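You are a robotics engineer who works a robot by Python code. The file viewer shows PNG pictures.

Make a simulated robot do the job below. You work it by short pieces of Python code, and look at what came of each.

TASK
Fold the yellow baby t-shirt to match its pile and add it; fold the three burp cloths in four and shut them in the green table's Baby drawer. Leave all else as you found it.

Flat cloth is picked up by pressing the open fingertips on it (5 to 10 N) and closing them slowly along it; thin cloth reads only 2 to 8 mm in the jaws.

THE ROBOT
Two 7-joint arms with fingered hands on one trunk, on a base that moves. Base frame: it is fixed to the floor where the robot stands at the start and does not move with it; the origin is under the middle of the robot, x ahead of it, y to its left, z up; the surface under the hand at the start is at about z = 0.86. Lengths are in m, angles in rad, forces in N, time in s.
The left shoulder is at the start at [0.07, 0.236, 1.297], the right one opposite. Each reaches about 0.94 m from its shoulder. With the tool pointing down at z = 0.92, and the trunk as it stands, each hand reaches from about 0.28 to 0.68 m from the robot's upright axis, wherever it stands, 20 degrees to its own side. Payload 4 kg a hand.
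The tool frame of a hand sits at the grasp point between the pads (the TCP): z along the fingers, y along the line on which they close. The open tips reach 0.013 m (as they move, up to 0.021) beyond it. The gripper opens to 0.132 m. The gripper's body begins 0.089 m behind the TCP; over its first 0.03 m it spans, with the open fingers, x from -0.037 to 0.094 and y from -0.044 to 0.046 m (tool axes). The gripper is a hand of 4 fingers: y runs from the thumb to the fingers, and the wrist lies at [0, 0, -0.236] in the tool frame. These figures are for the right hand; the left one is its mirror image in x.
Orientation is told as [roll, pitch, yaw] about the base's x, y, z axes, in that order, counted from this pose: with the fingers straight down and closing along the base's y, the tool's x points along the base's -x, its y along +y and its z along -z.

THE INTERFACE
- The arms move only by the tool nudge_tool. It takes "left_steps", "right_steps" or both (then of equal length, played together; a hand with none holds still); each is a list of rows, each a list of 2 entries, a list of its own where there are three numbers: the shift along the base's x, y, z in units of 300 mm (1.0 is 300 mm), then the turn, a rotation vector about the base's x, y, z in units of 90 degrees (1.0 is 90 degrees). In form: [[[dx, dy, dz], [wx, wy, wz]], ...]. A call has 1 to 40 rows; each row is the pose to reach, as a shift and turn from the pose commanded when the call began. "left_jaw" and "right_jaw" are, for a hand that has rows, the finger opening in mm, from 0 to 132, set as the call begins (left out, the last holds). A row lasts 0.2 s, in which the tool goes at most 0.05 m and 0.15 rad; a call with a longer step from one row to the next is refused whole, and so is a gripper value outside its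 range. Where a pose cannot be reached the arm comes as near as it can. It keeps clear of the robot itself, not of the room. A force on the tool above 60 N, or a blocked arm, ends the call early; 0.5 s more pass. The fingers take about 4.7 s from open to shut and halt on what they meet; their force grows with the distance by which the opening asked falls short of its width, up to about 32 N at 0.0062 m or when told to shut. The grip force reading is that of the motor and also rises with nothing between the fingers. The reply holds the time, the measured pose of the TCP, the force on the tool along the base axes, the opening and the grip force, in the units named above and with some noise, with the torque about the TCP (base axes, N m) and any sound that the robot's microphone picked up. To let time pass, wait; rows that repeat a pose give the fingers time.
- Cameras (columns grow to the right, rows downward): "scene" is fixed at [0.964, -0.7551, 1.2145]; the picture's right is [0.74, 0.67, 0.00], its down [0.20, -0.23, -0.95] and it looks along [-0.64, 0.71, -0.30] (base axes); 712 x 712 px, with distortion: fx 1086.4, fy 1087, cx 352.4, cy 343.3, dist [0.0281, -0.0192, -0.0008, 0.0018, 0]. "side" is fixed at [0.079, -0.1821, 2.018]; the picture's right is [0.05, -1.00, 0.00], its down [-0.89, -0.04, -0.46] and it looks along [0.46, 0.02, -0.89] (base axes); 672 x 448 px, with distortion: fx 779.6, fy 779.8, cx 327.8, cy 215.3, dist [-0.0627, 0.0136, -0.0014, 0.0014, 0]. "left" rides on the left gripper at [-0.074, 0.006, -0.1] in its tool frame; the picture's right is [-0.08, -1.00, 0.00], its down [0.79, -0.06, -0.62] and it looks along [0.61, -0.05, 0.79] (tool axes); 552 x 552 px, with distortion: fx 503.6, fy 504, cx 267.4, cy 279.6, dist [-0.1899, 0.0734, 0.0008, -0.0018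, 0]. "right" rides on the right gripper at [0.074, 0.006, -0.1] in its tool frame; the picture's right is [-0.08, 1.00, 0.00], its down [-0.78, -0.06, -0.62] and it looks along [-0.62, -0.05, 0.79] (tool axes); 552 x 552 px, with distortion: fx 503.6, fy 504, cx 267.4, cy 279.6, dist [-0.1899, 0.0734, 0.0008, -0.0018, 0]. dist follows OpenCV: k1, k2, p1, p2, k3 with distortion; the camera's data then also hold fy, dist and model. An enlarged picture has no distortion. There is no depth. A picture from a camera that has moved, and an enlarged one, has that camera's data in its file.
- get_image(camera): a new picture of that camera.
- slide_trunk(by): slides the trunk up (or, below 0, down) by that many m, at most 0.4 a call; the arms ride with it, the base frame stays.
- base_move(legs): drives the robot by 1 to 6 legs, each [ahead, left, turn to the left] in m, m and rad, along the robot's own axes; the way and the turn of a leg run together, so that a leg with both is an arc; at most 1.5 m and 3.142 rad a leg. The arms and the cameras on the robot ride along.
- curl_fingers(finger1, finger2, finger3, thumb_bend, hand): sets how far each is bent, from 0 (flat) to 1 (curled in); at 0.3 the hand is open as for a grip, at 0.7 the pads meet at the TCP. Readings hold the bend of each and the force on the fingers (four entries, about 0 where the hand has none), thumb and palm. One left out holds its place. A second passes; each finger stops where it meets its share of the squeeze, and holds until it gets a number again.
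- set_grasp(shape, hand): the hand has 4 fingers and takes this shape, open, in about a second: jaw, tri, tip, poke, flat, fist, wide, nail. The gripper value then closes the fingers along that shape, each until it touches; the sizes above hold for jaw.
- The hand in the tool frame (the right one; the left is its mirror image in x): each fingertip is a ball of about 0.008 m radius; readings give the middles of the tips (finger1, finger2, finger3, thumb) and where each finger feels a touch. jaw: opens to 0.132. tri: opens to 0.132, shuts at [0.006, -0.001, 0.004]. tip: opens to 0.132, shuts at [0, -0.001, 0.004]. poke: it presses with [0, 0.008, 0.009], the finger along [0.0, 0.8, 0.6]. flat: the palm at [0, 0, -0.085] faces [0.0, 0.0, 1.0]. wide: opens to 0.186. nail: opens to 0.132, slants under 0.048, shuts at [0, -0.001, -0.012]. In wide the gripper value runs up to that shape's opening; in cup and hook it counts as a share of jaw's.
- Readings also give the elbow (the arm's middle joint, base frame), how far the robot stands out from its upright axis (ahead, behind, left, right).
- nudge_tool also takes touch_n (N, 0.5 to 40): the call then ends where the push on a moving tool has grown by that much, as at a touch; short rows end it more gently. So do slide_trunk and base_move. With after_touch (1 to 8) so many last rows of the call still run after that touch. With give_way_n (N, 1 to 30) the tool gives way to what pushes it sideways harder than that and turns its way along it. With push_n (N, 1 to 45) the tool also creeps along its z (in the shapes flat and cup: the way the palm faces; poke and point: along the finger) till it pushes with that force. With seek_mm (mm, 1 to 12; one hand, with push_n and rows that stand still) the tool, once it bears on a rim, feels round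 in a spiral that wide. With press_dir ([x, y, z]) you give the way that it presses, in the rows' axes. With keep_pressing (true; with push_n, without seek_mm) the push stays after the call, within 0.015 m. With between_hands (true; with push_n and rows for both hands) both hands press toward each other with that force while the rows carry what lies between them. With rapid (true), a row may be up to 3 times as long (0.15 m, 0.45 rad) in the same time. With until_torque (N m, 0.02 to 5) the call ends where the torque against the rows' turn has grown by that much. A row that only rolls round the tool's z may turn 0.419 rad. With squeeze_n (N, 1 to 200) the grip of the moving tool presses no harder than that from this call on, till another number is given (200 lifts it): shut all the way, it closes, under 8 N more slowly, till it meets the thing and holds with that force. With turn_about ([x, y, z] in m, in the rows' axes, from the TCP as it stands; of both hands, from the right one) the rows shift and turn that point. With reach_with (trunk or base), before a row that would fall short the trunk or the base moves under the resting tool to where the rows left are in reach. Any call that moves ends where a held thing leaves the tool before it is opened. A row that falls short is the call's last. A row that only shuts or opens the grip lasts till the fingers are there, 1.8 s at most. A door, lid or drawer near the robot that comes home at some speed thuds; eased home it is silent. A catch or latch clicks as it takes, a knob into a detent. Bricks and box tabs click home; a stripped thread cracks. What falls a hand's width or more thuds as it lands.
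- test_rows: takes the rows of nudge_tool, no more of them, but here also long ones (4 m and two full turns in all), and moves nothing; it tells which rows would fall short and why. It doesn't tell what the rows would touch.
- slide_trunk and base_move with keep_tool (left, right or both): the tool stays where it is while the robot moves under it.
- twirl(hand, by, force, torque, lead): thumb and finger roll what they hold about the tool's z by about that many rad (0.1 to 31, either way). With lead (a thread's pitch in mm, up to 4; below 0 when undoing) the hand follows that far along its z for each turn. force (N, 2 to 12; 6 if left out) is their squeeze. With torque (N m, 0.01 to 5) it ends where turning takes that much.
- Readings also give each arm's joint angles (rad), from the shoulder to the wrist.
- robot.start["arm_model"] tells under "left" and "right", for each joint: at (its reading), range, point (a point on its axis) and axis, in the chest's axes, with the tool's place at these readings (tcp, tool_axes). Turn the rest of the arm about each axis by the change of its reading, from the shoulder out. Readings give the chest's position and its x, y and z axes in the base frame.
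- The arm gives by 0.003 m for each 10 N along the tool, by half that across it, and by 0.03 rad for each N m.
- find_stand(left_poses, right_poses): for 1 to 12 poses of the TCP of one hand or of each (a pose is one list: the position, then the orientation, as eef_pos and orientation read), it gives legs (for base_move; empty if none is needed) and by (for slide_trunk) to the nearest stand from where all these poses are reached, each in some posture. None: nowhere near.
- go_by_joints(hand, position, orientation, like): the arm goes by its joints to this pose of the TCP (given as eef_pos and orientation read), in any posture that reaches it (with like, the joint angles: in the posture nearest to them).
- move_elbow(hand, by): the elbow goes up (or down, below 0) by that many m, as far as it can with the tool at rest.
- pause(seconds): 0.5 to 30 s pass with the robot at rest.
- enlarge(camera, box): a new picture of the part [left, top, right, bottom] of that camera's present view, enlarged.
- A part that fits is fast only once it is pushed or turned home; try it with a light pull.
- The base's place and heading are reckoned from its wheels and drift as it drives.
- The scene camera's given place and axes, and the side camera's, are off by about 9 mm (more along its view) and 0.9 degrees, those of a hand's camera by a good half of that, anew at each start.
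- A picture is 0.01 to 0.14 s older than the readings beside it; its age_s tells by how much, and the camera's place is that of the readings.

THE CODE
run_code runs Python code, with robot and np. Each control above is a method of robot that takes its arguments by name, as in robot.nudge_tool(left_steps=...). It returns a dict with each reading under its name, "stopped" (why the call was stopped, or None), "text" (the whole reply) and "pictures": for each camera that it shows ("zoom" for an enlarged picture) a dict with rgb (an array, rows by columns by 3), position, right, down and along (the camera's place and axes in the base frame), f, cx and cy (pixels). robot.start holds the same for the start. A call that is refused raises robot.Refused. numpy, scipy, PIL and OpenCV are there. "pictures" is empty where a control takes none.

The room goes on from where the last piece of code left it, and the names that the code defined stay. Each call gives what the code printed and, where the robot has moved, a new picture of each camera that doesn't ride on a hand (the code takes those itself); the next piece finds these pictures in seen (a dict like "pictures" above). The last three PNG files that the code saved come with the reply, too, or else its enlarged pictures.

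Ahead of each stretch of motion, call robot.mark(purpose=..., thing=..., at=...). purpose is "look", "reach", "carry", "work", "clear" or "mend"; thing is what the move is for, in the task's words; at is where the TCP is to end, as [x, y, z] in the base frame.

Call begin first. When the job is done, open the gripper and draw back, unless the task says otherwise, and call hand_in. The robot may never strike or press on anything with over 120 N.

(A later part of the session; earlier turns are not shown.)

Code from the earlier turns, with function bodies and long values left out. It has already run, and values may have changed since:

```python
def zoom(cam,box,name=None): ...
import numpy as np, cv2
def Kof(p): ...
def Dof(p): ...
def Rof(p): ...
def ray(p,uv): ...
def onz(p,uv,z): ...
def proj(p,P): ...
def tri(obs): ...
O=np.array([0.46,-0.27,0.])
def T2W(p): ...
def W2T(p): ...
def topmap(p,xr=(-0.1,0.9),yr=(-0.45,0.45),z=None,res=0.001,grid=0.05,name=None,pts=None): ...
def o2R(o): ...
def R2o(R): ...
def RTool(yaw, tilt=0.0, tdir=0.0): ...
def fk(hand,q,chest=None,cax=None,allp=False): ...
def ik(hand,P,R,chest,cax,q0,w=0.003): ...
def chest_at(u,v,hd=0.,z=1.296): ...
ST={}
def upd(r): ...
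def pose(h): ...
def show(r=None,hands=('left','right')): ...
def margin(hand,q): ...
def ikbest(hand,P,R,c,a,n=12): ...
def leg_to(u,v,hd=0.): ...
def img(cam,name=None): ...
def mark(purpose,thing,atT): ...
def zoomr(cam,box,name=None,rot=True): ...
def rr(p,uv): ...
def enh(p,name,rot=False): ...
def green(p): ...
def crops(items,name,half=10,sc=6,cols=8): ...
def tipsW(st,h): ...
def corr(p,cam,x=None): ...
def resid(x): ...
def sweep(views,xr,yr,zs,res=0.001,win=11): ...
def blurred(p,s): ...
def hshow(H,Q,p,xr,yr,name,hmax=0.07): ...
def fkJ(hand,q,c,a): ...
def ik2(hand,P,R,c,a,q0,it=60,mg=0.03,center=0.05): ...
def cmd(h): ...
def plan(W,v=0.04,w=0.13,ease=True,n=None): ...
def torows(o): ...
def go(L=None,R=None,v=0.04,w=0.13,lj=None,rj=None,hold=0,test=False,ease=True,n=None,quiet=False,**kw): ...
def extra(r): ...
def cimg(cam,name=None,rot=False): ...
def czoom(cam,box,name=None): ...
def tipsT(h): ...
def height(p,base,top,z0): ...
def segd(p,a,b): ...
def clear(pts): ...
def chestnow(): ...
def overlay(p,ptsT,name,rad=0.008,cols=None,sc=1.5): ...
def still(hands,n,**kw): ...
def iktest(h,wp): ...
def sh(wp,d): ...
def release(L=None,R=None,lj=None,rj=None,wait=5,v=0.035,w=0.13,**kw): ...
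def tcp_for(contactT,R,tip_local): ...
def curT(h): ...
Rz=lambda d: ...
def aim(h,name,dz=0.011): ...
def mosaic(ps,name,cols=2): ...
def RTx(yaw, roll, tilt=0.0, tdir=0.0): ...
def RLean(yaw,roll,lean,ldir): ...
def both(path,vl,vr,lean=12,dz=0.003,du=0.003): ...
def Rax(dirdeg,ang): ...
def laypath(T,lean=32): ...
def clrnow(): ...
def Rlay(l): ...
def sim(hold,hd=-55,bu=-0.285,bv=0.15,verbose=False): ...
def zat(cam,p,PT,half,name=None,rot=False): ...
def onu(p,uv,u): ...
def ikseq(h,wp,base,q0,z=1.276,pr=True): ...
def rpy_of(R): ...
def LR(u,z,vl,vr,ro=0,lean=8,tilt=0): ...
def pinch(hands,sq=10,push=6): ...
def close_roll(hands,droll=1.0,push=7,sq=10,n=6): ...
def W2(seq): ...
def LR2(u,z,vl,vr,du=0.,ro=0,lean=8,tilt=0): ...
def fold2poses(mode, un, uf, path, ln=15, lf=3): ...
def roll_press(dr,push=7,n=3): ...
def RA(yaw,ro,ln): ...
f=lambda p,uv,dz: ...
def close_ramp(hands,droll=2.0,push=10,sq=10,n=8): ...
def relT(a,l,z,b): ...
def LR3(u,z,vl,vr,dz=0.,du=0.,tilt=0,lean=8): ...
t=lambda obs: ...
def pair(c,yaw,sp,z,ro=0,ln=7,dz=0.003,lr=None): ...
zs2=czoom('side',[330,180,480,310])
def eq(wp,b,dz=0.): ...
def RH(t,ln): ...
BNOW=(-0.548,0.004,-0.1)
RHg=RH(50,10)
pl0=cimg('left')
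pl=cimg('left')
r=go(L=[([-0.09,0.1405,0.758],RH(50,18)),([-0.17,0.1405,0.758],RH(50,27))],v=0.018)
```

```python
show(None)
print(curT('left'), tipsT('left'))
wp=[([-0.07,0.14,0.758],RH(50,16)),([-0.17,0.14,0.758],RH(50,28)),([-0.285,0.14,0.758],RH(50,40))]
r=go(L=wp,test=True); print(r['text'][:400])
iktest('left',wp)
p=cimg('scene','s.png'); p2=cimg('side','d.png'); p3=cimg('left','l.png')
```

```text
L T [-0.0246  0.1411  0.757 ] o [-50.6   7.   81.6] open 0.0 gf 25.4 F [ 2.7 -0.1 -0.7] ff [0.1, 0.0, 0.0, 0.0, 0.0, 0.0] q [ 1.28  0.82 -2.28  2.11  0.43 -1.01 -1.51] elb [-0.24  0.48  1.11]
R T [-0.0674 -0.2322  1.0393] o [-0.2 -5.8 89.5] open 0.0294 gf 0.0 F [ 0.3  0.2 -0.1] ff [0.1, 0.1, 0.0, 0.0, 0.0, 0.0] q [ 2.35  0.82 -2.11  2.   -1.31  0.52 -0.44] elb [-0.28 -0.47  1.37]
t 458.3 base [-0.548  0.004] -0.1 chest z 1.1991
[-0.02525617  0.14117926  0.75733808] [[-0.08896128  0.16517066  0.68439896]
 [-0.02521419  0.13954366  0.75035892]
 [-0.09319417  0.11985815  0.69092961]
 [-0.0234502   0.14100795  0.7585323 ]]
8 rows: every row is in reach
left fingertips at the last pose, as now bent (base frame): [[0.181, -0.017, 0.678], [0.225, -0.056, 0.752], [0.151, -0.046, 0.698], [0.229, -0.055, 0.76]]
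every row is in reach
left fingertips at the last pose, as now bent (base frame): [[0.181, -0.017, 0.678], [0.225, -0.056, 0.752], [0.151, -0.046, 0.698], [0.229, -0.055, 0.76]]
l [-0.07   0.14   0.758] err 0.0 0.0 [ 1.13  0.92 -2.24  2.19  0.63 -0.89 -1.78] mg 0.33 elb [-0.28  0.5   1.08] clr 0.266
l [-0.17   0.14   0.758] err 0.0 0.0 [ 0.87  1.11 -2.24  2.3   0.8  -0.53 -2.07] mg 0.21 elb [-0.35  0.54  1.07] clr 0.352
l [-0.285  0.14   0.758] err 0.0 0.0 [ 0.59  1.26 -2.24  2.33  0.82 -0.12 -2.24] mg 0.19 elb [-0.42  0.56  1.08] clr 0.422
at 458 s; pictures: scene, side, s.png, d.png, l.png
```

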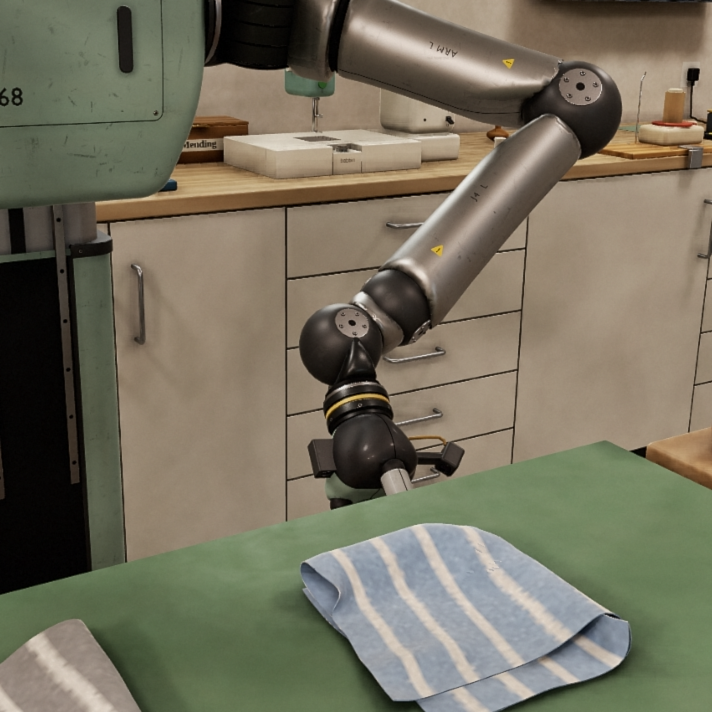

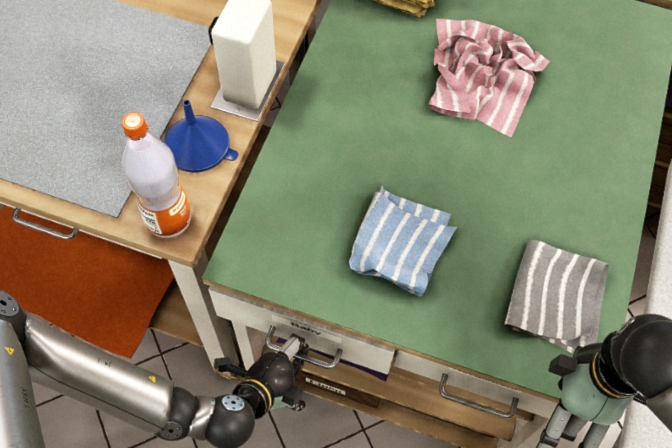

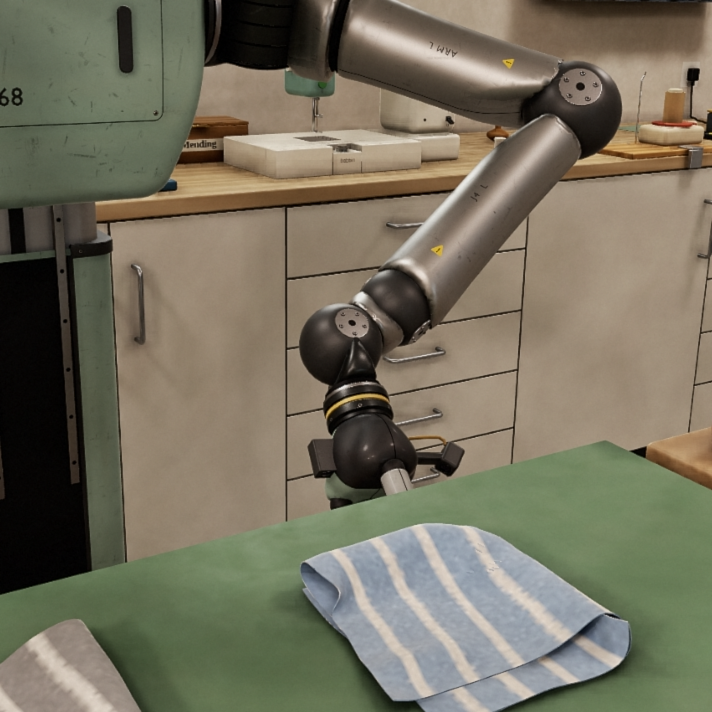

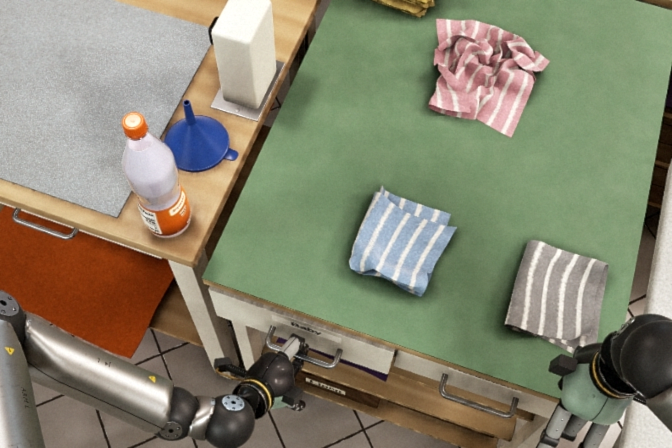

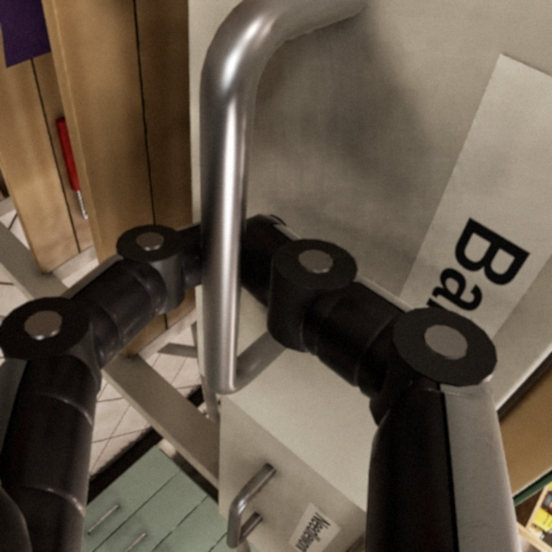

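```python
mark('work','Baby drawer',[-0.19,0.14,0.758])
r=go(L=[([-0.07,0.14,0.758],RH(50,16)),([-0.19,0.14,0.758],RH(50,30))],v=0.018)
print(r['stopped'])
p3=cimg('left','l.png')
```

```text
L T [-0.1889  0.1403  0.7574] o [-53.9  18.6  66.5] open 0.0 gf 24.8 F [ 2.4  1.4 -0.3] ff [0.0, 0.0, 0.0, 0.0, 0.0, 0.0] q [ 0.74  1.16 -2.14  2.32  0.78 -0.46 -2.13] elb [-0.38  0.55  1.07]
t 460.9 base [-0.548  0.004] -0.1 chest z 1.1993
None
at 461 s; pictures: scene, side, l.png
```

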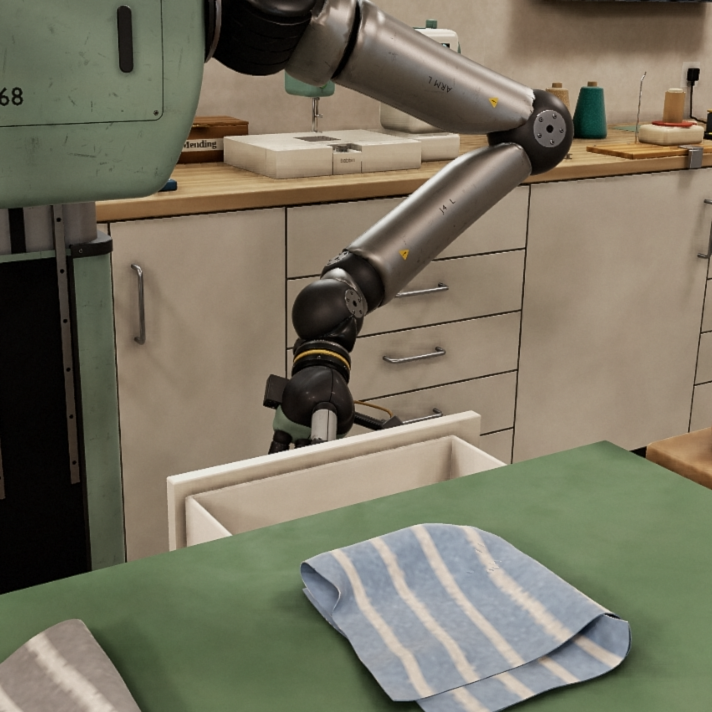

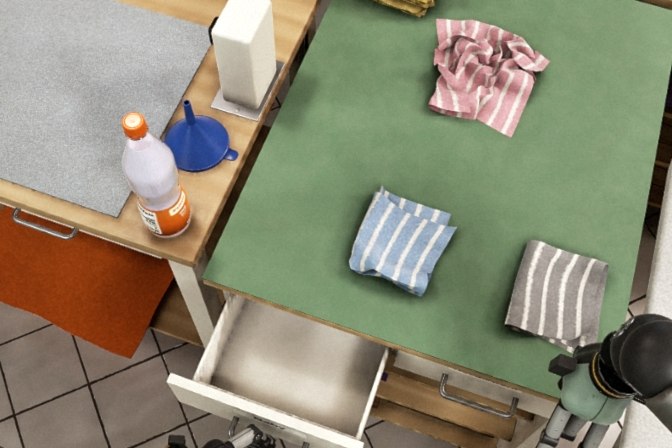

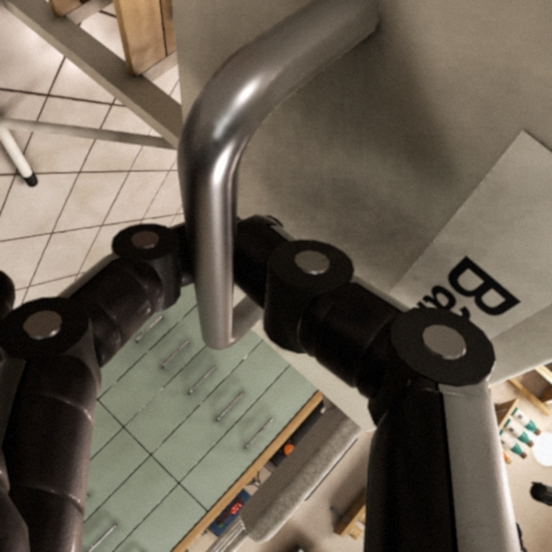

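```python
z=czoom('side',[150,270,420,448],'z.png')
z2=czoom('scene',[150,390,520,570],'z2.png')
print(z['rgb'].shape,z2['rgb'].shape)
```

```text
(448, 672, 3) (712, 712, 3)
at 461 s; pictures: z.png, z2.png
```

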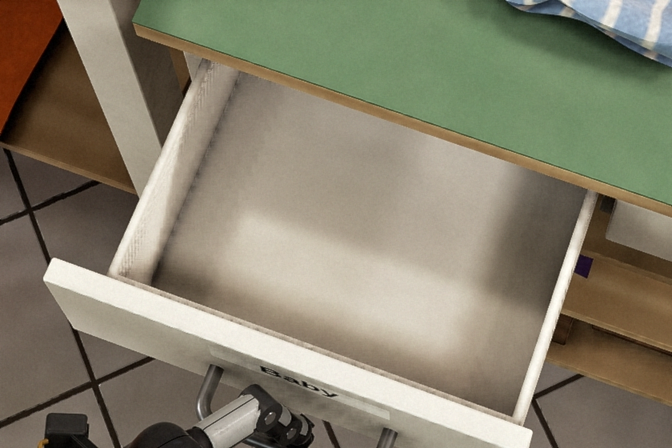

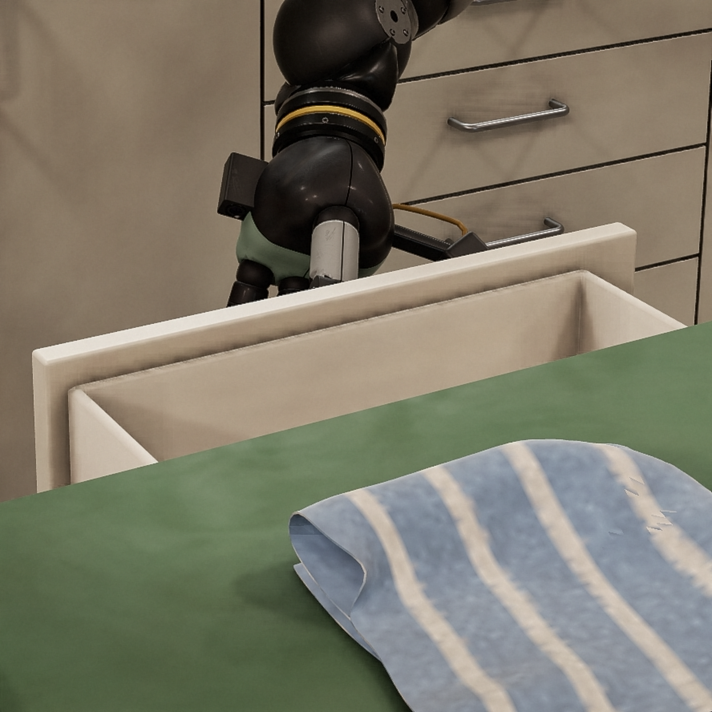

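```python
print('front top left', t([(z,(52,259)),(z2,(635,232))]))
print('front top right', t([(z,(531,431)),(z2,(47,363))]))
print('inner left top', t([(z,(118,276)),(z2,(582,273))]))
print('inner right top', t([(z,(513,418)),(z2,(83,390))]))
for v_ in (0.255,0.26,0.265):
    d=W2T(ray(z,(158,272))[0]+O); o=W2T(z['position']); print(o+d*(v_-o[1])/d[1], d)
print(f(z,(158,272),-0.13),f(z,(236,78),-0.13),f(z,(206,62),-0.045),f(z,(592,195),-0.045))
```

```text
front top left (array([-0.151,  0.315,  0.828]), np.float64(0.0019))
front top right (array([-0.152, -0.004,  0.828]), np.float64(0.0021))
inner left top (array([-0.144,  0.275,  0.816]), np.float64(0.0006))
inner right top (array([-0.146,  0.009,  0.815]), np.float64(0.0019))
[-0.13120381  0.255       0.80602606] [ 0.20387701  0.22089468 -0.95375034]
[-0.12658901  0.26        0.78443771] [ 0.20387701  0.22089468 -0.95375034]
[-0.12197421  0.265       0.76284936] [ 0.20387701  0.22089468 -0.95375034]
[-0.114  0.273] [0.034 0.276] [0.01 0.28] [0.007 0.007]
at 461 s; pictures: none, as the robot has not moved
```

```python
mark('work','Baby drawer',[-0.29,0.14,0.758])
r=go(L=[([-0.29,0.14,0.758],RH(50,38))],v=0.006,touch_n=8)
print(r['stopped']); print(r['text'][:300])
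p3=cimg('left','l.png')
```

```text
L T [-0.2896  0.1403  0.7574] o [-56.8  23.4  58.6] open 0.0 gf 25.0 F [ 2.7  0.6 -0.9] ff [0.0, 0.0, 0.0, 0.0, 0.0, 0.0] q [ 0.46  1.26 -2.13  2.34  0.83 -0.13 -2.29] elb [-0.43  0.56  1.08]
t 465.4 base [-0.548  0.004] -0.1 chest z 1.1993
None
time_s: 465.4
left_eef_pos: [0.2229, -0.0524, 0.7574]
left_orientation: [-0.991, 0.409, 0.731]
left_wrist_force: [2.8, -0.2, -0.9]
left_wrist_torque: [0.01, -0.04, -0.08]
left_opening: 0.0
left_finger_force: 25.0
left_shape: tip
left_bend: [0.19, 0.7, 0.27, 0.74]
left_finger forces: [0.0, 0.0, 0.0,
at 465 s; pictures: scene, side, l.png
```

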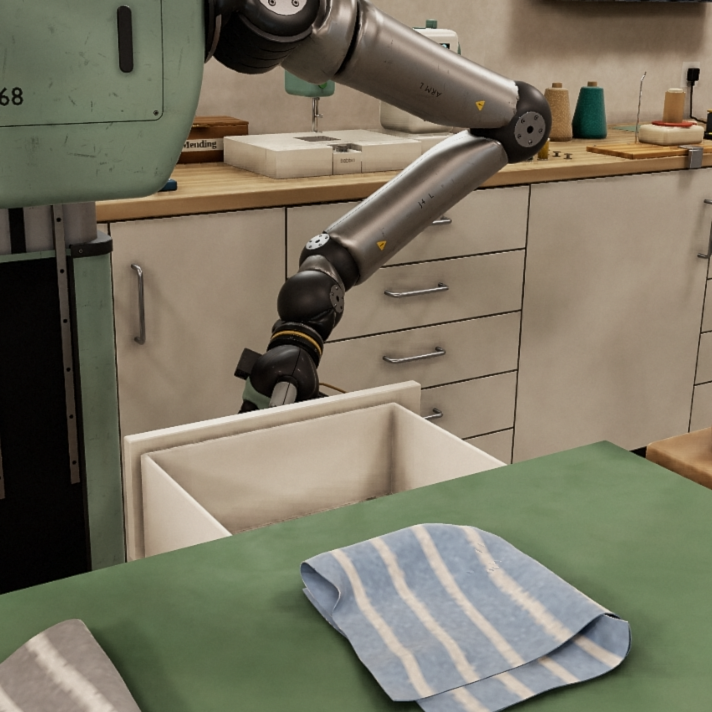

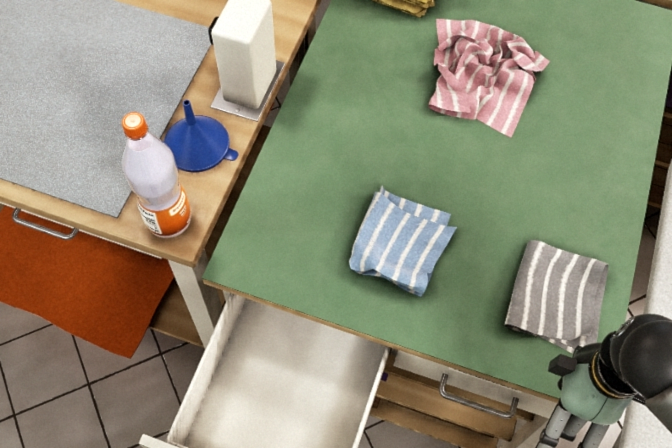

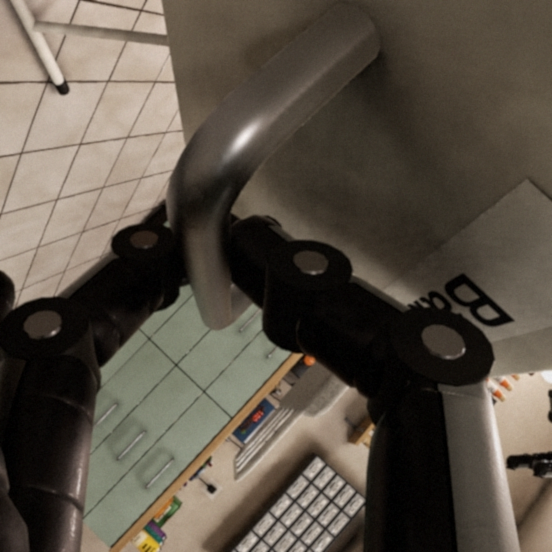

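```python
z=czoom('side',[325,175,505,305],'z.png')
z3=czoom('side',[470,230,650,360],'z3.png')
z2=czoom('scene',[280,420,660,712],'z2.png')
```

```text
at 465 s; pictures: z.png, z3.png, z2.png
```

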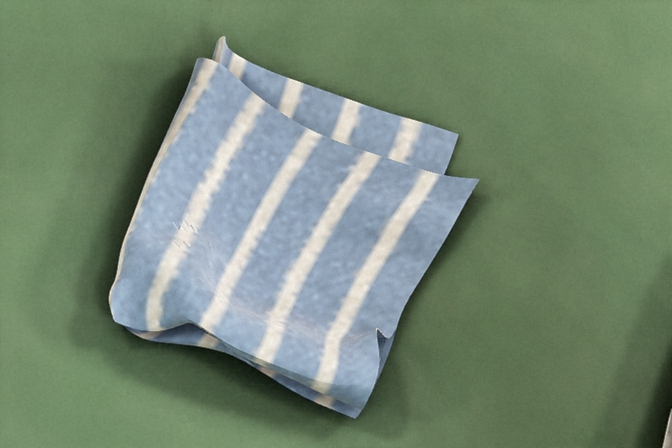

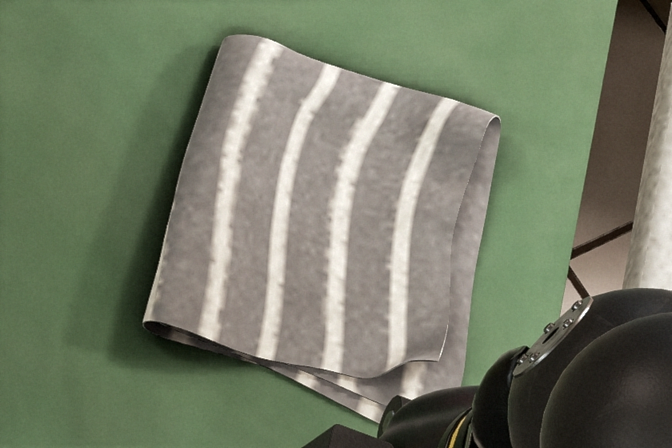

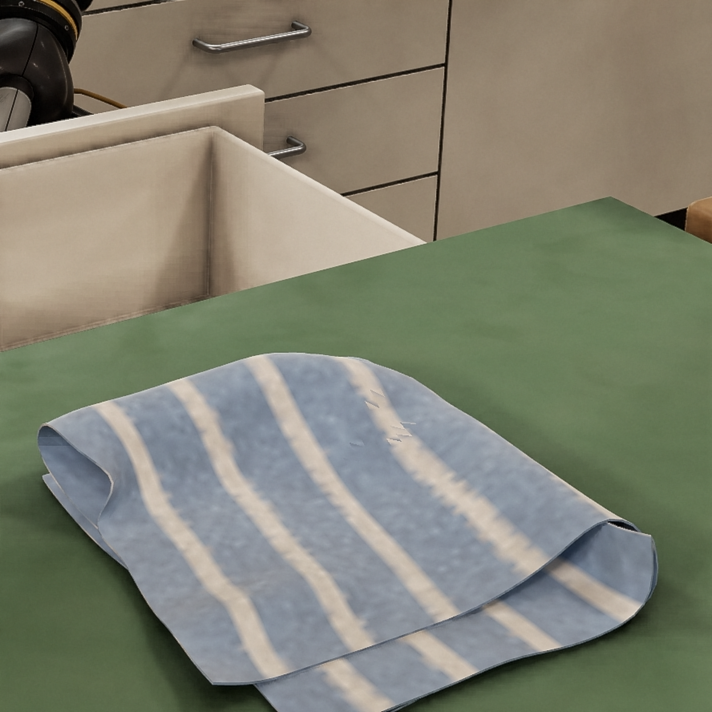

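```python
for uv in [(198,60),(222,37),(150,180),(120,250),(110,300),(113,320),(358,417),(479,179),(458,134)]: print('blue',uv,f(z,uv,0.012))
for uv in [(224,38),(180,180),(143,325),(500,118),(440,361),(380,422)]: print('grey',uv,f(z3,uv,0.012))
print(t([(z,(479,179)),(z2,(213,684))]), t([(z,(222,37)),(z2,(653,537))]))
print(t([(z,(184,233)),(z2,(398,432))]))
print(onu(z2,(100,327),-0.244), onu(z2,(213,127),-0.244))
print(BNOW)
```

```text
blue (198, 60) [0.242 0.107]
blue (222, 37) [0.259 0.1  ]
blue (150, 180) [0.172 0.109]
blue (120, 250) [0.132 0.111]
blue (110, 300) [0.106 0.107]
blue (113, 320) [0.096 0.102]
blue (358, 417) [ 0.088 -0.019]
blue (479, 179) [ 0.225 -0.04 ]
blue (458, 134) [ 0.245 -0.024]
grey (224, 38) [ 0.238 -0.158]
grey (180, 180) [ 0.159 -0.155]
grey (143, 325) [ 0.084 -0.155]
grey (500, 118) [ 0.24  -0.291]
grey (440, 361) [ 0.111 -0.286]
grey (380, 422) [ 0.074 -0.266]
(array([ 0.226, -0.04 ,  0.866]), np.float64(0.0002)) (array([0.252, 0.099, 0.883]), np.float64(0.0007))
(array([0.149, 0.085, 0.872]), np.float64(0.0003))
[-0.244       0.2022568   0.71368319] [-0.244       0.27285471  0.81738349]
(-0.548, 0.004, -0.1)
at 465 s; pictures: none, as the robot has not moved
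```

```python
def trailer(path,th0,Lc=0.09):
    th=np.radians(th0); out=[th0]
    for a,b in zip(path[:-1],path[1:]):
        d=np.array(b[:2])-np.array(a[:2]); s=np.linalg.norm(d); ph=np.arctan2(d[1],d[0])
        for i in range(20): th+=np.sin(ph-th)*s/20/Lc
        out.append(np.degrees(th))
    return np.array(out)
pathB=[(0.172,0.094),(0.168,0.115),(0.152,0.14),(0.125,0.16),(0.09,0.17),(0.05,0.168),(0.0,0.158),(-0.04,0.15),(-0.085,0.145),(-0.13,0.142)]
print(np.round(trailer(pathB,90)-90))
zt=pose('left')[1][:,2]; ztT=W2T(zt+O); print(ztT)
p0=curT('left')
wp=[(p0-0.035*ztT,RH(50,38)),([-0.315,0.17,0.87],RH(42,30)),([-0.2,0.16,0.95],RA(55,-15,-8)),([0.05,0.12,0.96],RA(15,0,-10)),([0.172,0.094,0.915],RA(0,0,-8))]
r=go(L=wp,test=True); print(r['text'][:300])
yw=[0,5,16,32,48,64,78,86,90,90]; zs=[0.885]*6+[0.88,0.85,0.775,0.748]
wp2=[([p[0],p[1],z_],RA(y,0,-8*(1-y/45) if y<45 else 8*(y-45)/45)) for p,y,z_ in zip(pathB,yw,zs)]
iktest('left',wp+[([0.172,0.094,0.876],RA(0,0,-7))]+wp2)
```

```text
[ 0.  2. 11. 23. 39. 57. 75. 85. 89. 91.]
[ 0.60036042 -0.62200822 -0.50266604]
21 rows: left hand would fall short: row 3, 4, 5, 6, 7, 8, 9, 10, 11, 12, 13, 14, 15, 16, 17, 18, 19, 20, 21 (row 3: joint 4 at its end (1 is at the shoulder); short by 0.044 m and 0.07 rad; another posture of the arm reaches the last pose; with reach_with the robot looks for a place from which the rows are in reach)
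left fingertips at the last pose, as now bent (base frame): [[0.698, -0.155, 0.918], [0.655, -0.223, 0.91], [0.652, -0.15, 0.909], [0.651, -0.232, 0.916]]
left hand would fall short: row 3, 4, 5, 6, 7, 8, 9, 10, 11, 12, 13, 14, 15, 16, 17, 18, 19, 20, 21 (row 3: joint 4 at its end (1 is at the shoulder); short by 0.044 m and 0.07 rad; another posture of the arm reaches the last pose; with reach_with the robot looks for a place from which the rows are 
l [-0.311  0.162  0.775] err 0.0 0.0 [ 0.45  1.36 -2.18  2.4   0.84 -0.06 -2.32] mg 0.12 elb [-0.45  0.58  1.1 ] clr 0.453
l [-0.315  0.17   0.87 ] err 0.0667 0.164 [ 0.79  1.49 -2.54  2.48  0.84 -0.02 -2.26] mg 0.03 elb [-0.46  0.59  1.15] clr 0.464
l [-0.2   0.16  0.95] err 0.0383 0.097 [ 1.93  0.65 -1.72  2.48 -1.44  0.03 -0.37] mg 0.03 elb [-0.2   0.43  1.3 ] clr 0.259
l [0.05 0.12 0.96] err 0.0 0.0 [ 2.09  0.31 -2.14  1.63 -1.14  0.29 -1.6 ] mg 0.32 elb [-0.17  0.32  1.35] clr 0.261
l [0.172 0.094 0.915] err 0.0 0.0 [ 1.83 -0.   -2.24  0.82 -1.13  0.53 -2.23] mg 0.33 elb [-0.14  0.22  1.27] clr 0.249
l [0.172 0.094 0.876] err 0.0 0.0 [ 1.74 -0.03 -2.24  0.74 -1.12  0.51 -2.27] mg 0.33 elb [-0.13  0.21  1.24] clr 0.24
l [0.172 0.094 0.885] err 0.0 0.0 [ 1.76 -0.   -2.21  0.8  -1.12  0.47 -2.25] mg 0.35 elb [-0.13  0.22  1.25] clr 0.238
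l [0.168 0.115 0.885] err 0.0 0.0 [ 1.77  0.04 -2.21  0.83 -1.14  0.46 -2.19] mg 0.33 elb [-0.13  0.23  1.25] clr 0.226
l [0.152 0.14  0.885] err 0.0 0.0 [ 1.8   0.1  -2.23  0.93 -1.14  0.47 -1.98] mg 0.33 elb [-0.13  0.25  1.26] clr 0.208
l [0.125 0.16  0.885] err 0.0 0.0 [ 1.84  0.18 -2.24  1.07 -1.14  0.48 -1.67] mg 0.33 elb [-0.14  0.28  1.27] clr 0.187
l [0.09  0.17  0.885] err 0.0 0.0 [ 1.88  0.29 -2.21  1.25 -1.14  0.46 -1.34] mg 0.33 elb [-0.15  0.32  1.28] clr 0.17
l [0.05  0.168 0.885] err 0.0 0.0 [ 1.89  0.41 -2.14  1.45 -1.14  0.39 -0.99] mg 0.33 elb [-0.16  0.36  1.29] clr 0.164
l [0.    0.158 0.88 ] err 0.0 0.0 [ 1.87  0.54 -2.05  1.68 -1.14  0.28 -0.64] mg 0.33 elb [-0.17  0.4   1.28] clr 0.173
l [-0.04  0.15  0.85] err 0.0 0.0 [ 1.81  0.61 -2.03  1.84 -1.09  0.16 -0.42] mg 0.37 elb [-0.18  0.42  1.26] clr 0.18
l [-0.085  0.145  0.775] err 0.0 0.0 [ 1.66  0.63 -2.08  1.93 -0.99 -0.04 -0.32] mg 0.48 elb [-0.18  0.42  1.21] clr 0.172
l [-0.13   0.142  0.748] err 0.0 0.0 [ 1.6   0.64 -2.11  2.03 -0.95 -0.16 -0.27] mg 0.46 elb [-0.18  0.43  1.19] clr 0.181
at 465 s; pictures: scene, side
```

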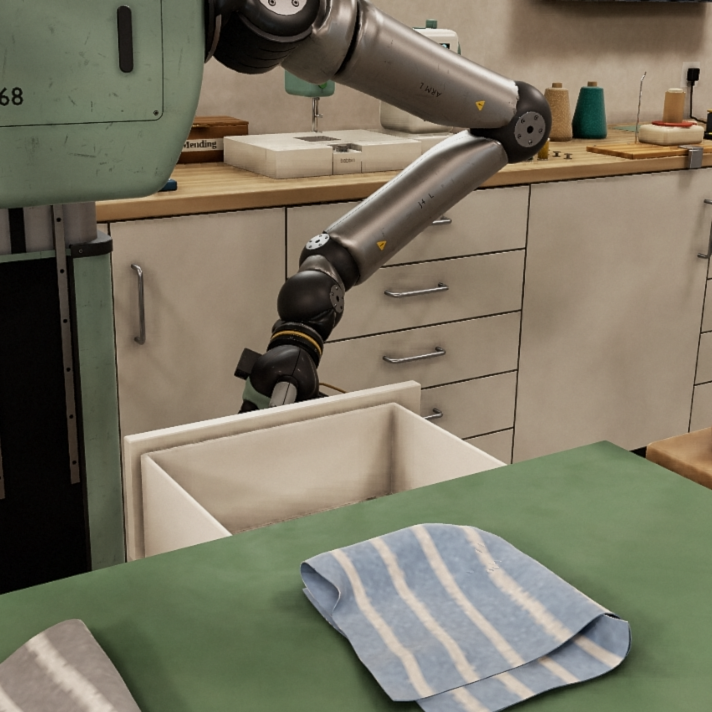

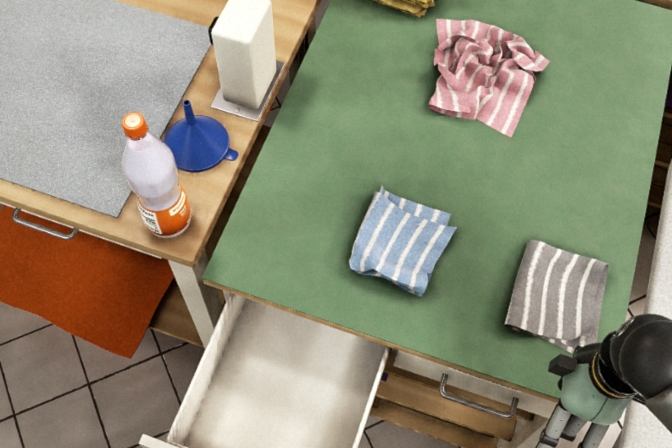

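```python
wpA=[(p0-0.035*ztT+[0,0,0.14],RH(50,38)),([-0.2,0.15,0.95],RH(35,22)),([-0.04,0.13,1.01],RA(50,-8,-5)),([0.172,0.094,1.06],RA(0,0,-7))]
q=ikseq('left',wpA,BNOW,[0.45,1.36,-2.18,2.4,0.84,-0.06,-2.32],z=1.339)
print(np.round(RH(35,22),2)); print(np.round(RA(90,-35,0),2)); print(np.round(RH(35,0),2))
wpB=[([p[0],p[1],p[2]-0.14],R_) for p,R_ in wpA]
r=go(L=wpB,test=True); print(r['text'][:300])
```

```text
l [-0.311  0.162  0.915] err 0.0 0.0 [ 0.47  1.36 -2.18  2.39  0.82 -0.07 -2.31] mg 0.12 elb [-0.45  0.58  1.24] clr 0.463
l [-0.2   0.15  0.95] err 0.024 0.026 [ 1.47  1.13 -2.54  2.48  0.26 -0.79 -1.45] mg 0.03 elb [-0.32  0.55  1.3 ] clr 0.336
l [-0.04  0.13  1.01] err 0.0 0.0 [ 2.02  0.43 -2.24  1.98 -0.95  0.04 -0.8 ] mg 0.33 elb [-0.18  0.36  1.46] clr 0.287
l [0.172 0.094 1.06 ] err 0.0 0.0 [ 1.81 -0.05 -2.27  0.72 -1.16  0.59 -2.29] mg 0.3 elb [-0.14  0.2   1.4 ] clr 0.307
[[-0.47 -0.78  0.4 ]
 [-0.83  0.24 -0.51]
 [ 0.31 -0.57 -0.76]]
[[-0.29 -0.78  0.55]
 [-0.96  0.24 -0.16]
 [ 0.   -0.57 -0.82]]
[[-0.29 -0.78  0.55]
 [-0.96  0.24 -0.16]
 [ 0.   -0.57 -0.82]]
19 rows: left hand would fall short: row 3, 4, 5, 6, 7, 8, 9, 10, 11, 12, 13, 14, 15, 16, 17, 18 (row 3: joint 4 at its end (1 is at the shoulder); short by 0.027 m and 0.087 rad; another posture of the arm reaches the last pose; with reach_with the robot looks for a place from which the rows are in reach)
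left fingertips at the last pose, as now bent (base frame): [[0.698, -0.155, 0.923], [0.655, -0.223, 0.915], [0.652, -0.15, 0.914], [0.651, -0.232, 0.921]]
left hand would fall short: row 3, 4, 5, 6, 7, 8, 9, 10, 11, 12, 13, 14, 15, 16, 17, 18 (row 3: joint 4 at its end (1 is at the shoulder); short by 0.027 m and 0.087 rad; another posture of the arm reaches the last pose; with reach_with the robot looks for a place from which the rows are in reach)
l
at 465 s; pictures: scene, side
```

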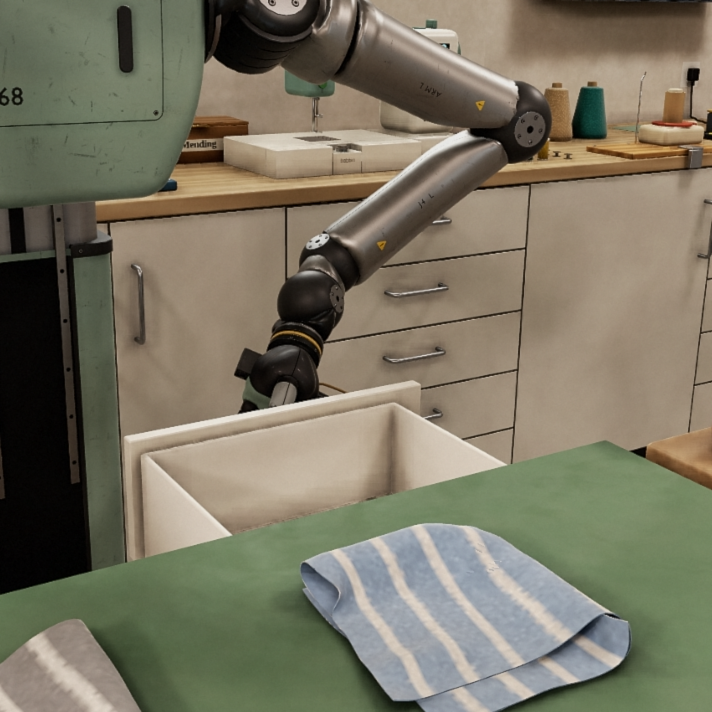

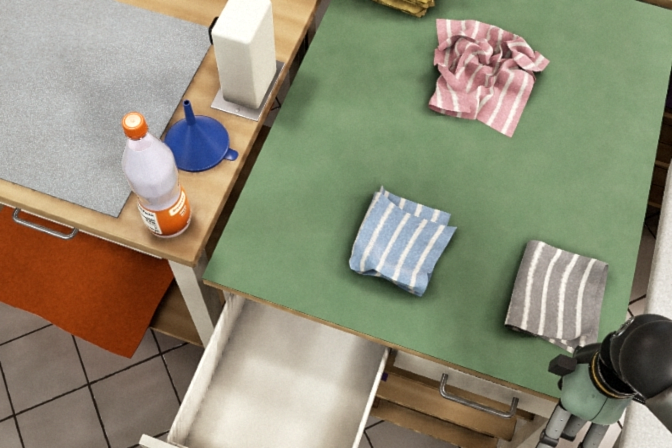

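```python
wpB=[(p0-0.035*ztT,RH(50,38)),([-0.2,0.165,0.765],RH(38,30)),([-0.03,0.13,0.81],RA(50,-8,-5)),([0.172,0.094,0.87],RA(0,0,-7))]
r=go(L=wpB,test=True); print(r['text'][:300])
for zc in (1.20,1.25):
    print(zc)
    q=ikseq('left',[([0.172,0.094,0.876],RA(0,0,-7))]+wp2[-3:],BNOW,[1.74,-0.03,-2.24,0.74,-1.12,0.51,-2.27],z=zc)
    pathG=[(0.16,-0.168),(0.16,-0.05),(0.16,0.06),(0.15,0.115),(0.12,0.15),(0.08,0.163),(0.0,0.155),(-0.085,0.145),(-0.13,0.142)]
    ywG=trailer(pathG,90)-90; print(np.round(ywG))
    zsG=[0.872,0.88,0.88,0.88,0.88,0.88,0.88,0.785,0.765]
    wpG=[([p[0],p[1],z_],RA(y,0,-7)) for p,y,z_ in zip(pathG,ywG,zsG)]
    q=ikseq('right',[([0.05,-0.2,0.98],RA(45,0,-7))]+wpG,BNOW,ST['right_joint angles'],z=zc)
```

```text
19 rows: every row is in reach
left fingertips at the last pose, as now bent (base frame): [[0.698, -0.155, 0.873], [0.655, -0.223, 0.865], [0.652, -0.15, 0.864], [0.651, -0.232, 0.871]]
every row is in reach
left fingertips at the last pose, as now bent (base frame): [[0.698, -0.155, 0.873], [0.655, -0.223, 0.865], [0.652, -0.15, 0.864], [0.651, -0.232, 0.871]]
1.2
l [0.172 0.094 0.876] err 0.0 0.0 [ 1.72 -0.05 -2.24  0.68 -1.13  0.52 -2.3 ] mg 0.33 elb [-0.14  0.2   1.23] clr 0.245
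l [-0.04  0.15  0.85] err 0.0 0.0 [ 1.75  0.62 -1.96  1.81 -1.15  0.14 -0.45] mg 0.32 elb [-0.18  0.42  1.24] clr 0.178
l [-0.085  0.145  0.775] err 0.0 0.0 [ 1.61  0.64 -2.01  1.9  -1.04 -0.05 -0.35] mg 0.43 elb [-0.19  0.43  1.2 ] clr 0.172
l [-0.13   0.142  0.748] err 0.0 0.0 [ 1.55  0.67 -2.04  2.01 -1.   -0.17 -0.3 ] mg 0.47 elb [-0.19  0.43  1.18] clr 0.182
[ 0.  0.  0.  5. 19. 37. 70. 87. 89.]
r [ 0.05 -0.2   0.98] err 0.0 0.0 [ 2.11  0.56 -2.17  1.59 -1.14  0.42  0.23] mg 0.33 elb [-0.21 -0.39  1.35] clr 0.576
r [ 0.16  -0.168  0.872] err 0.0 0.0 [ 1.76  0.2  -2.17  0.93 -1.12  0.39  0.8 ] mg 0.35 elb [-0.14 -0.27  1.25] clr 0.487
r [ 0.16 -0.05  0.88] err 0.0 0.0 [ 1.73 -0.09 -2.22  0.71 -1.14  0.51  0.9 ] mg 0.31 elb [-0.14 -0.17  1.24] clr 0.371
r [0.16 0.06 0.88] err 0.008 0.028 [ 1.73 -0.37 -2.54  0.56 -0.9   0.8   1.22] mg 0.03 elb [-0.16 -0.09  1.23] clr 0.277
r [0.15  0.115 0.88 ] err 0.0217 0.075 [ 1.81 -0.37 -2.54  0.74 -0.72  0.75  1.36] mg 0.03 elb [-0.17 -0.09  1.25] clr 0.257
r [0.12 0.15 0.88] err 0.0249 0.086 [ 1.88 -0.37 -2.54  0.89 -0.58  0.72  1.28] mg 0.03 elb [-0.17 -0.09  1.27] clr 0.239
r [0.08  0.163 0.88 ] err 0.0198 0.07 [ 1.95 -0.37 -2.54  1.03 -0.47  0.7   1.1 ] mg 0.03 elb [-0.18 -0.09  1.3 ] clr 0.23
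r [0.    0.155 0.88 ] err 0.0 0.0 [ 1.9  -0.27 -2.17  1.19 -0.89  0.5   0.35] mg 0.13 elb [-0.17 -0.11  1.29] clr 0.227
r [-0.085  0.145  0.785] err 0.0 0.0 [ 1.68 -0.18 -2.07  1.42 -0.95  0.17  0.12] mg 0.22 elb [-0.15 -0.14  1.22] clr 0.262
r [-0.13   0.142  0.765] err 0.0 0.0 [ 1.57 -0.14 -1.98  1.52 -1.04  0.01  0.1 ] mg 0.27 elb [-0.14 -0.16  1.19] clr 0.288
1.25
l [0.172 0.094 0.876] err 0.0 0.0 [ 1.61 -0.07 -2.24  0.59 -1.1   0.48 -2.33] mg 0.33 elb [-0.14  0.19  1.25] clr 0.246
l [-0.04  0.15  0.85] err 0.0 0.0 [ 1.6   0.62 -1.9   1.75 -1.15  0.03 -0.52] mg 0.31 elb [-0.18  0.42  1.25] clr 0.174
l [-0.085  0.145  0.775] err 0.0 0.0 [ 1.45  0.64 -1.95  1.81 -1.02 -0.14 -0.44] mg 0.44 elb [-0.19  0.42  1.2 ] clr 0.17
l [-0.13   0.142  0.748] err 0.0 0.0 [ 1.38  0.66 -1.98  1.9  -0.98 -0.25 -0.4 ] mg 0.49 elb [-0.2   0.43  1.18] clr 0.182
[ 0.  0.  0.  5. 19. 37. 70. 87. 89.]
r [ 0.05 -0.2   0.98] err 0.0 0.0 [ 1.99  0.58 -2.13  1.59 -1.12  0.32  0.22] mg 0.34 elb [-0.2  -0.4   1.36] clr 0.576
r [ 0.16  -0.168  0.872] err 0.0 0.0 [ 1.64  0.19 -2.12  0.86 -1.1   0.32  0.76] mg 0.37 elb [-0.14 -0.27  1.26] clr 0.491
r [ 0.16 -0.05  0.88] err 0.0 0.0 [ 1.61 -0.12 -2.18  0.6  -1.14  0.43  0.84] mg 0.28 elb [-0.14 -0.16  1.25] clr 0.374
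r [0.16 0.06 0.88] err 0.0106 0.036 [ 1.63 -0.37 -2.54  0.52 -0.87  0.73  1.21] mg 0.03 elb [-0.16 -0.09  1.24] clr 0.282
r [0.15  0.115 0.88 ] err 0.0245 0.082 [ 1.71 -0.37 -2.54  0.7  -0.71  0.67  1.33] mg 0.03 elb [-0.16 -0.09  1.27] clr 0.26
r [0.12 0.15 0.88] err 0.0273 0.093 [ 1.77 -0.37 -2.54  0.85 -0.59  0.64  1.24] mg 0.03 elb [-0.17 -0.09  1.29] clr 0.242
r [0.08  0.163 0.88 ] err 0.0218 0.075 [ 1.84 -0.37 -2.54  0.99 -0.51  0.62  1.04] mg 0.03 elb [-0.17 -0.09  1.31] clr 0.233
r [0.    0.155 0.88 ] err 0.0 0.0 [ 1.76 -0.28 -2.16  1.12 -0.92  0.41  0.28] mg 0.12 elb [-0.16 -0.11  1.3 ] clr 0.227
r [-0.085  0.145  0.785] err 0.0 0.0 [ 1.53 -0.19 -2.06  1.31 -0.97  0.08  0.03] mg 0.22 elb [-0.15 -0.14  1.22] clr 0.262
r [-0.13   0.142  0.765] err 0.0 0.0 [ 1.42 -0.14 -1.98  1.42 -1.04 -0.08 -0.01] mg 0.26 elb [-0.15 -0.15  1.19] clr 0.288
at 465 s; pictures: scene, side
```

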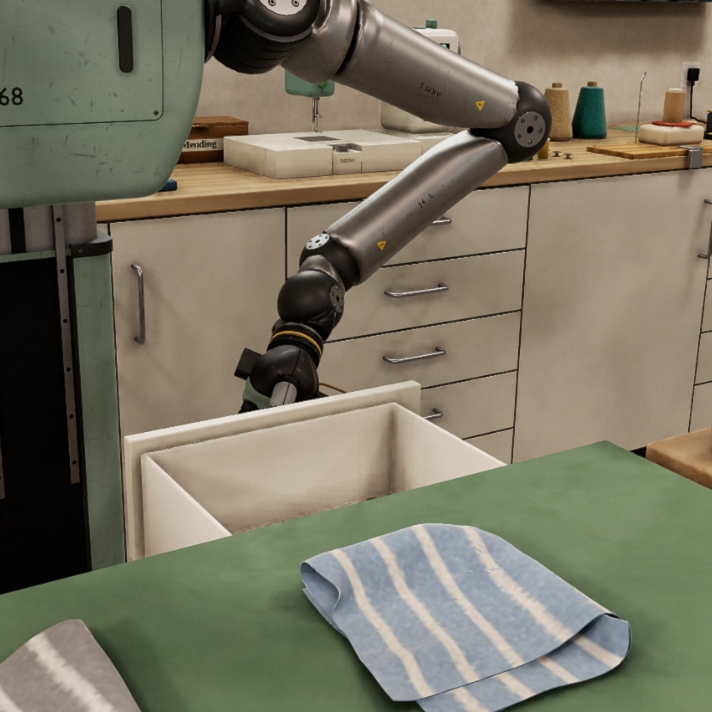

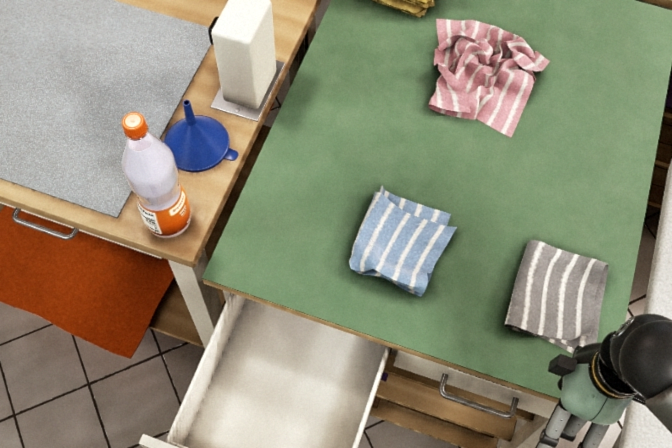

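```python
mark('clear','Baby drawer',list(p0-0.035*ztT+[0,0,0.17]))
r=release(L=[(p0-0.035*ztT,RH(50,38))],lj=30,wait=5,v=0.015,squeeze_n=10)
print(r['stopped'], np.round(tipsT('left'),3))
p3=cimg('left','l.png')
```

```text
L T [-0.3119  0.161   0.7768] o [-56.8  23.6  59. ] open 0.03 gf 0.0 F [0.2 0.1 0.1] ff [0.0, 0.0, 0.0, 0.0, 0.1, 0.0] q [ 0.43  1.36 -2.17  2.4   0.84 -0.04 -2.33] elb [-0.45  0.57  1.1 ]
t 468.6 base [-0.548  0.004] -0.1 chest z 1.1992
left joints allow a turn about the tool's z of: [0.698, -5.236]
None [[-0.375  0.186  0.695]
 [-0.323  0.158  0.756]
 [-0.395  0.151  0.715]
 [-0.294  0.159  0.794]]
at 469 s; pictures: scene, side, l.png
```

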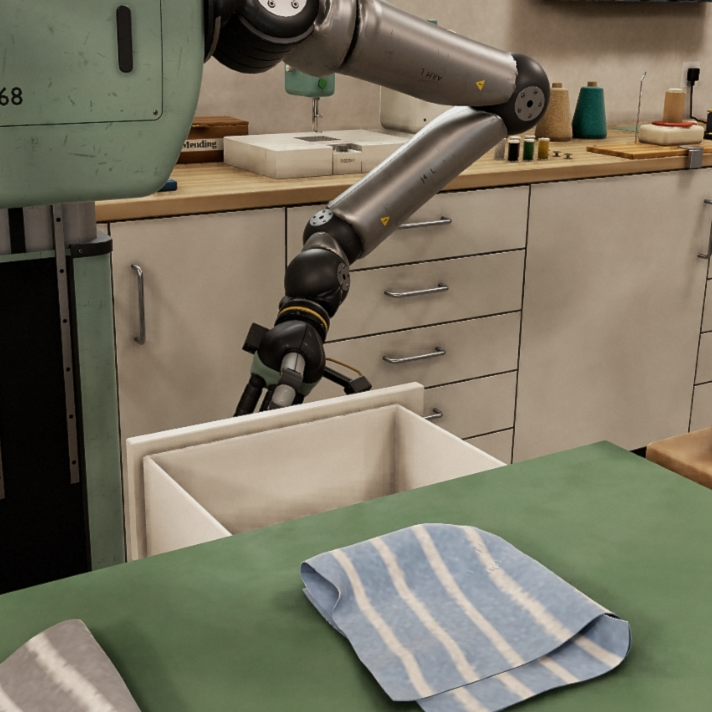

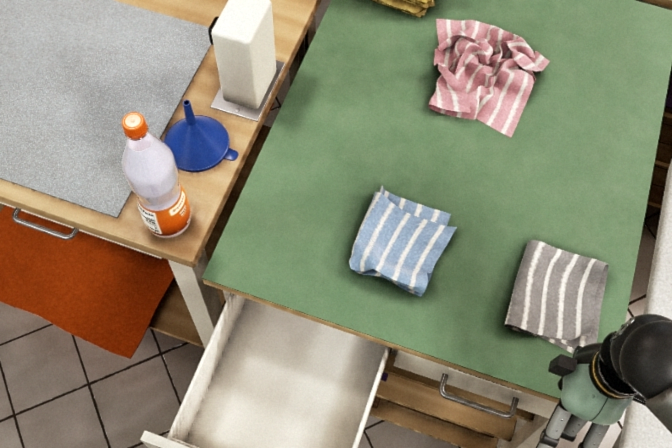

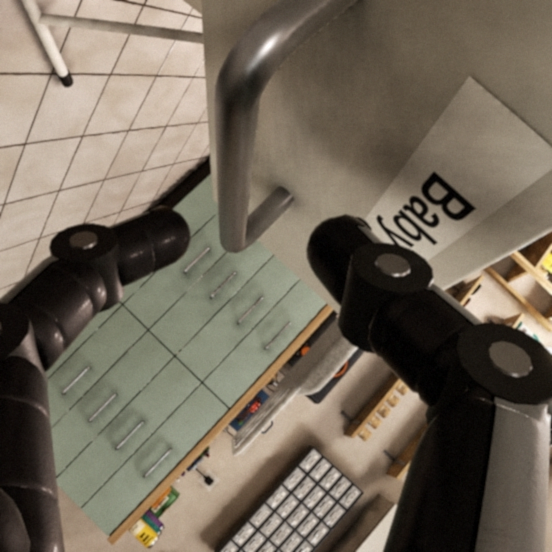

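```python
mark('reach','blue burp cloth',[0.172,0.094,0.915])
r=upd(robot.slide_trunk(by=0.17)); show(r); print(r['stopped'], curT('left'), curT('right'))
wpB=[([-0.2,0.165,0.935],RH(38,30)),([-0.03,0.13,0.98],RA(50,-8,-5)),([0.172,0.094,1.045],RA(0,0,-7))]
r=go(L=wpB,test=True); ok='every row' in r['text']; print(r['text'][:200])
if ok and r['stopped'] is None and abs(curT('left')[2]-0.946)<0.01:
    r=go(L=wpB); print(r['stopped'])
    r=upd(robot.slide_trunk(by=-0.13)); show(r)
    aim('left','l.png',dz=0.008)
```

```text
L T [-0.3115  0.1617  0.946 ] o [-56.8  23.6  59. ] open 0.03 gf 0.0 F [-0.   0.1 -0.3] ff [0.0, 0.1, 0.1, 0.0, 0.0, 0.1] q [ 0.44  1.37 -2.17  2.4   0.84 -0.04 -2.33] elb [-0.45  0.57  1.27]
R T [-0.0682 -0.2318  1.2091] o [-0.2 -5.8 89.5] open 0.0294 gf 0.0 F [ 0.1  0.2 -0.2] ff [0.1, 0.0, 0.1, 0.1, 0.0, 0.0] q [ 2.35  0.82 -2.11  2.   -1.31  0.52 -0.44] elb [-0.28 -0.47  1.54]
t 471.2 base [-0.548  0.004] -0.1 chest z 1.3683
None [-0.3115064  0.1617057  0.946    ] [-0.06817502 -0.23176613  1.2091    ]
18 rows: every row is in reach
left fingertips at the last pose, as now bent (base frame): [[0.702, -0.137, 1.061], [0.659, -0.208, 1.04], [0.658, -0.125, 1.055], [0.645, -0.254, 1.041]]
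every row is in reach
left fingertips at the last pose, as now bent (base frame): [[0.702, -0.137, 1.061], [0.659, -0.208, 1.04], [0.658, -0.125, 1.055], [0.645, -0.254, 1.041]]
L T [0.1725 0.0926 1.0454] o [ 0.3 -7.3 -0.2] open 0.03 gf 0.1 F [0.1 0.7 0.3] ff [0.0, 0.0, 0.1, 0.1, 0.1, 0.0] q [ 1.72  0.01 -2.1   0.76 -1.2   0.38 -2.32] elb [-0.13  0.22  1.4 ]
t 475.2 base [-0.548  0.004] -0.1 chest z 1.3696
None
L T [0.1725 0.0932 0.9161] o [ 0.5 -7.4 -0.1] open 0.03 gf 0.1 F [-0.   0.4 -0.1] ff [0.1, 0.0, 0.0, 0.1, 0.0, 0.1] q [ 1.71  0.01 -2.09  0.75 -1.21  0.37 -2.34] elb [-0.13  0.22  1.27]
R T [-0.0682 -0.233   1.0801] o [-0.3 -5.9 89.5] open 0.0294 gf 0.0 F [0.2 0.4 0.1] ff [0.0, 0.0, 0.0, 0.0, 0.0, 0.0] q [ 2.35  0.82 -2.11  2.01 -1.31  0.52 -0.43] elb [-0.28 -0.47  1.41]
t 477.3 base [-0.548  0.004] -0.1 chest z 1.2404
at 477 s; pictures: scene, side, l.png
```

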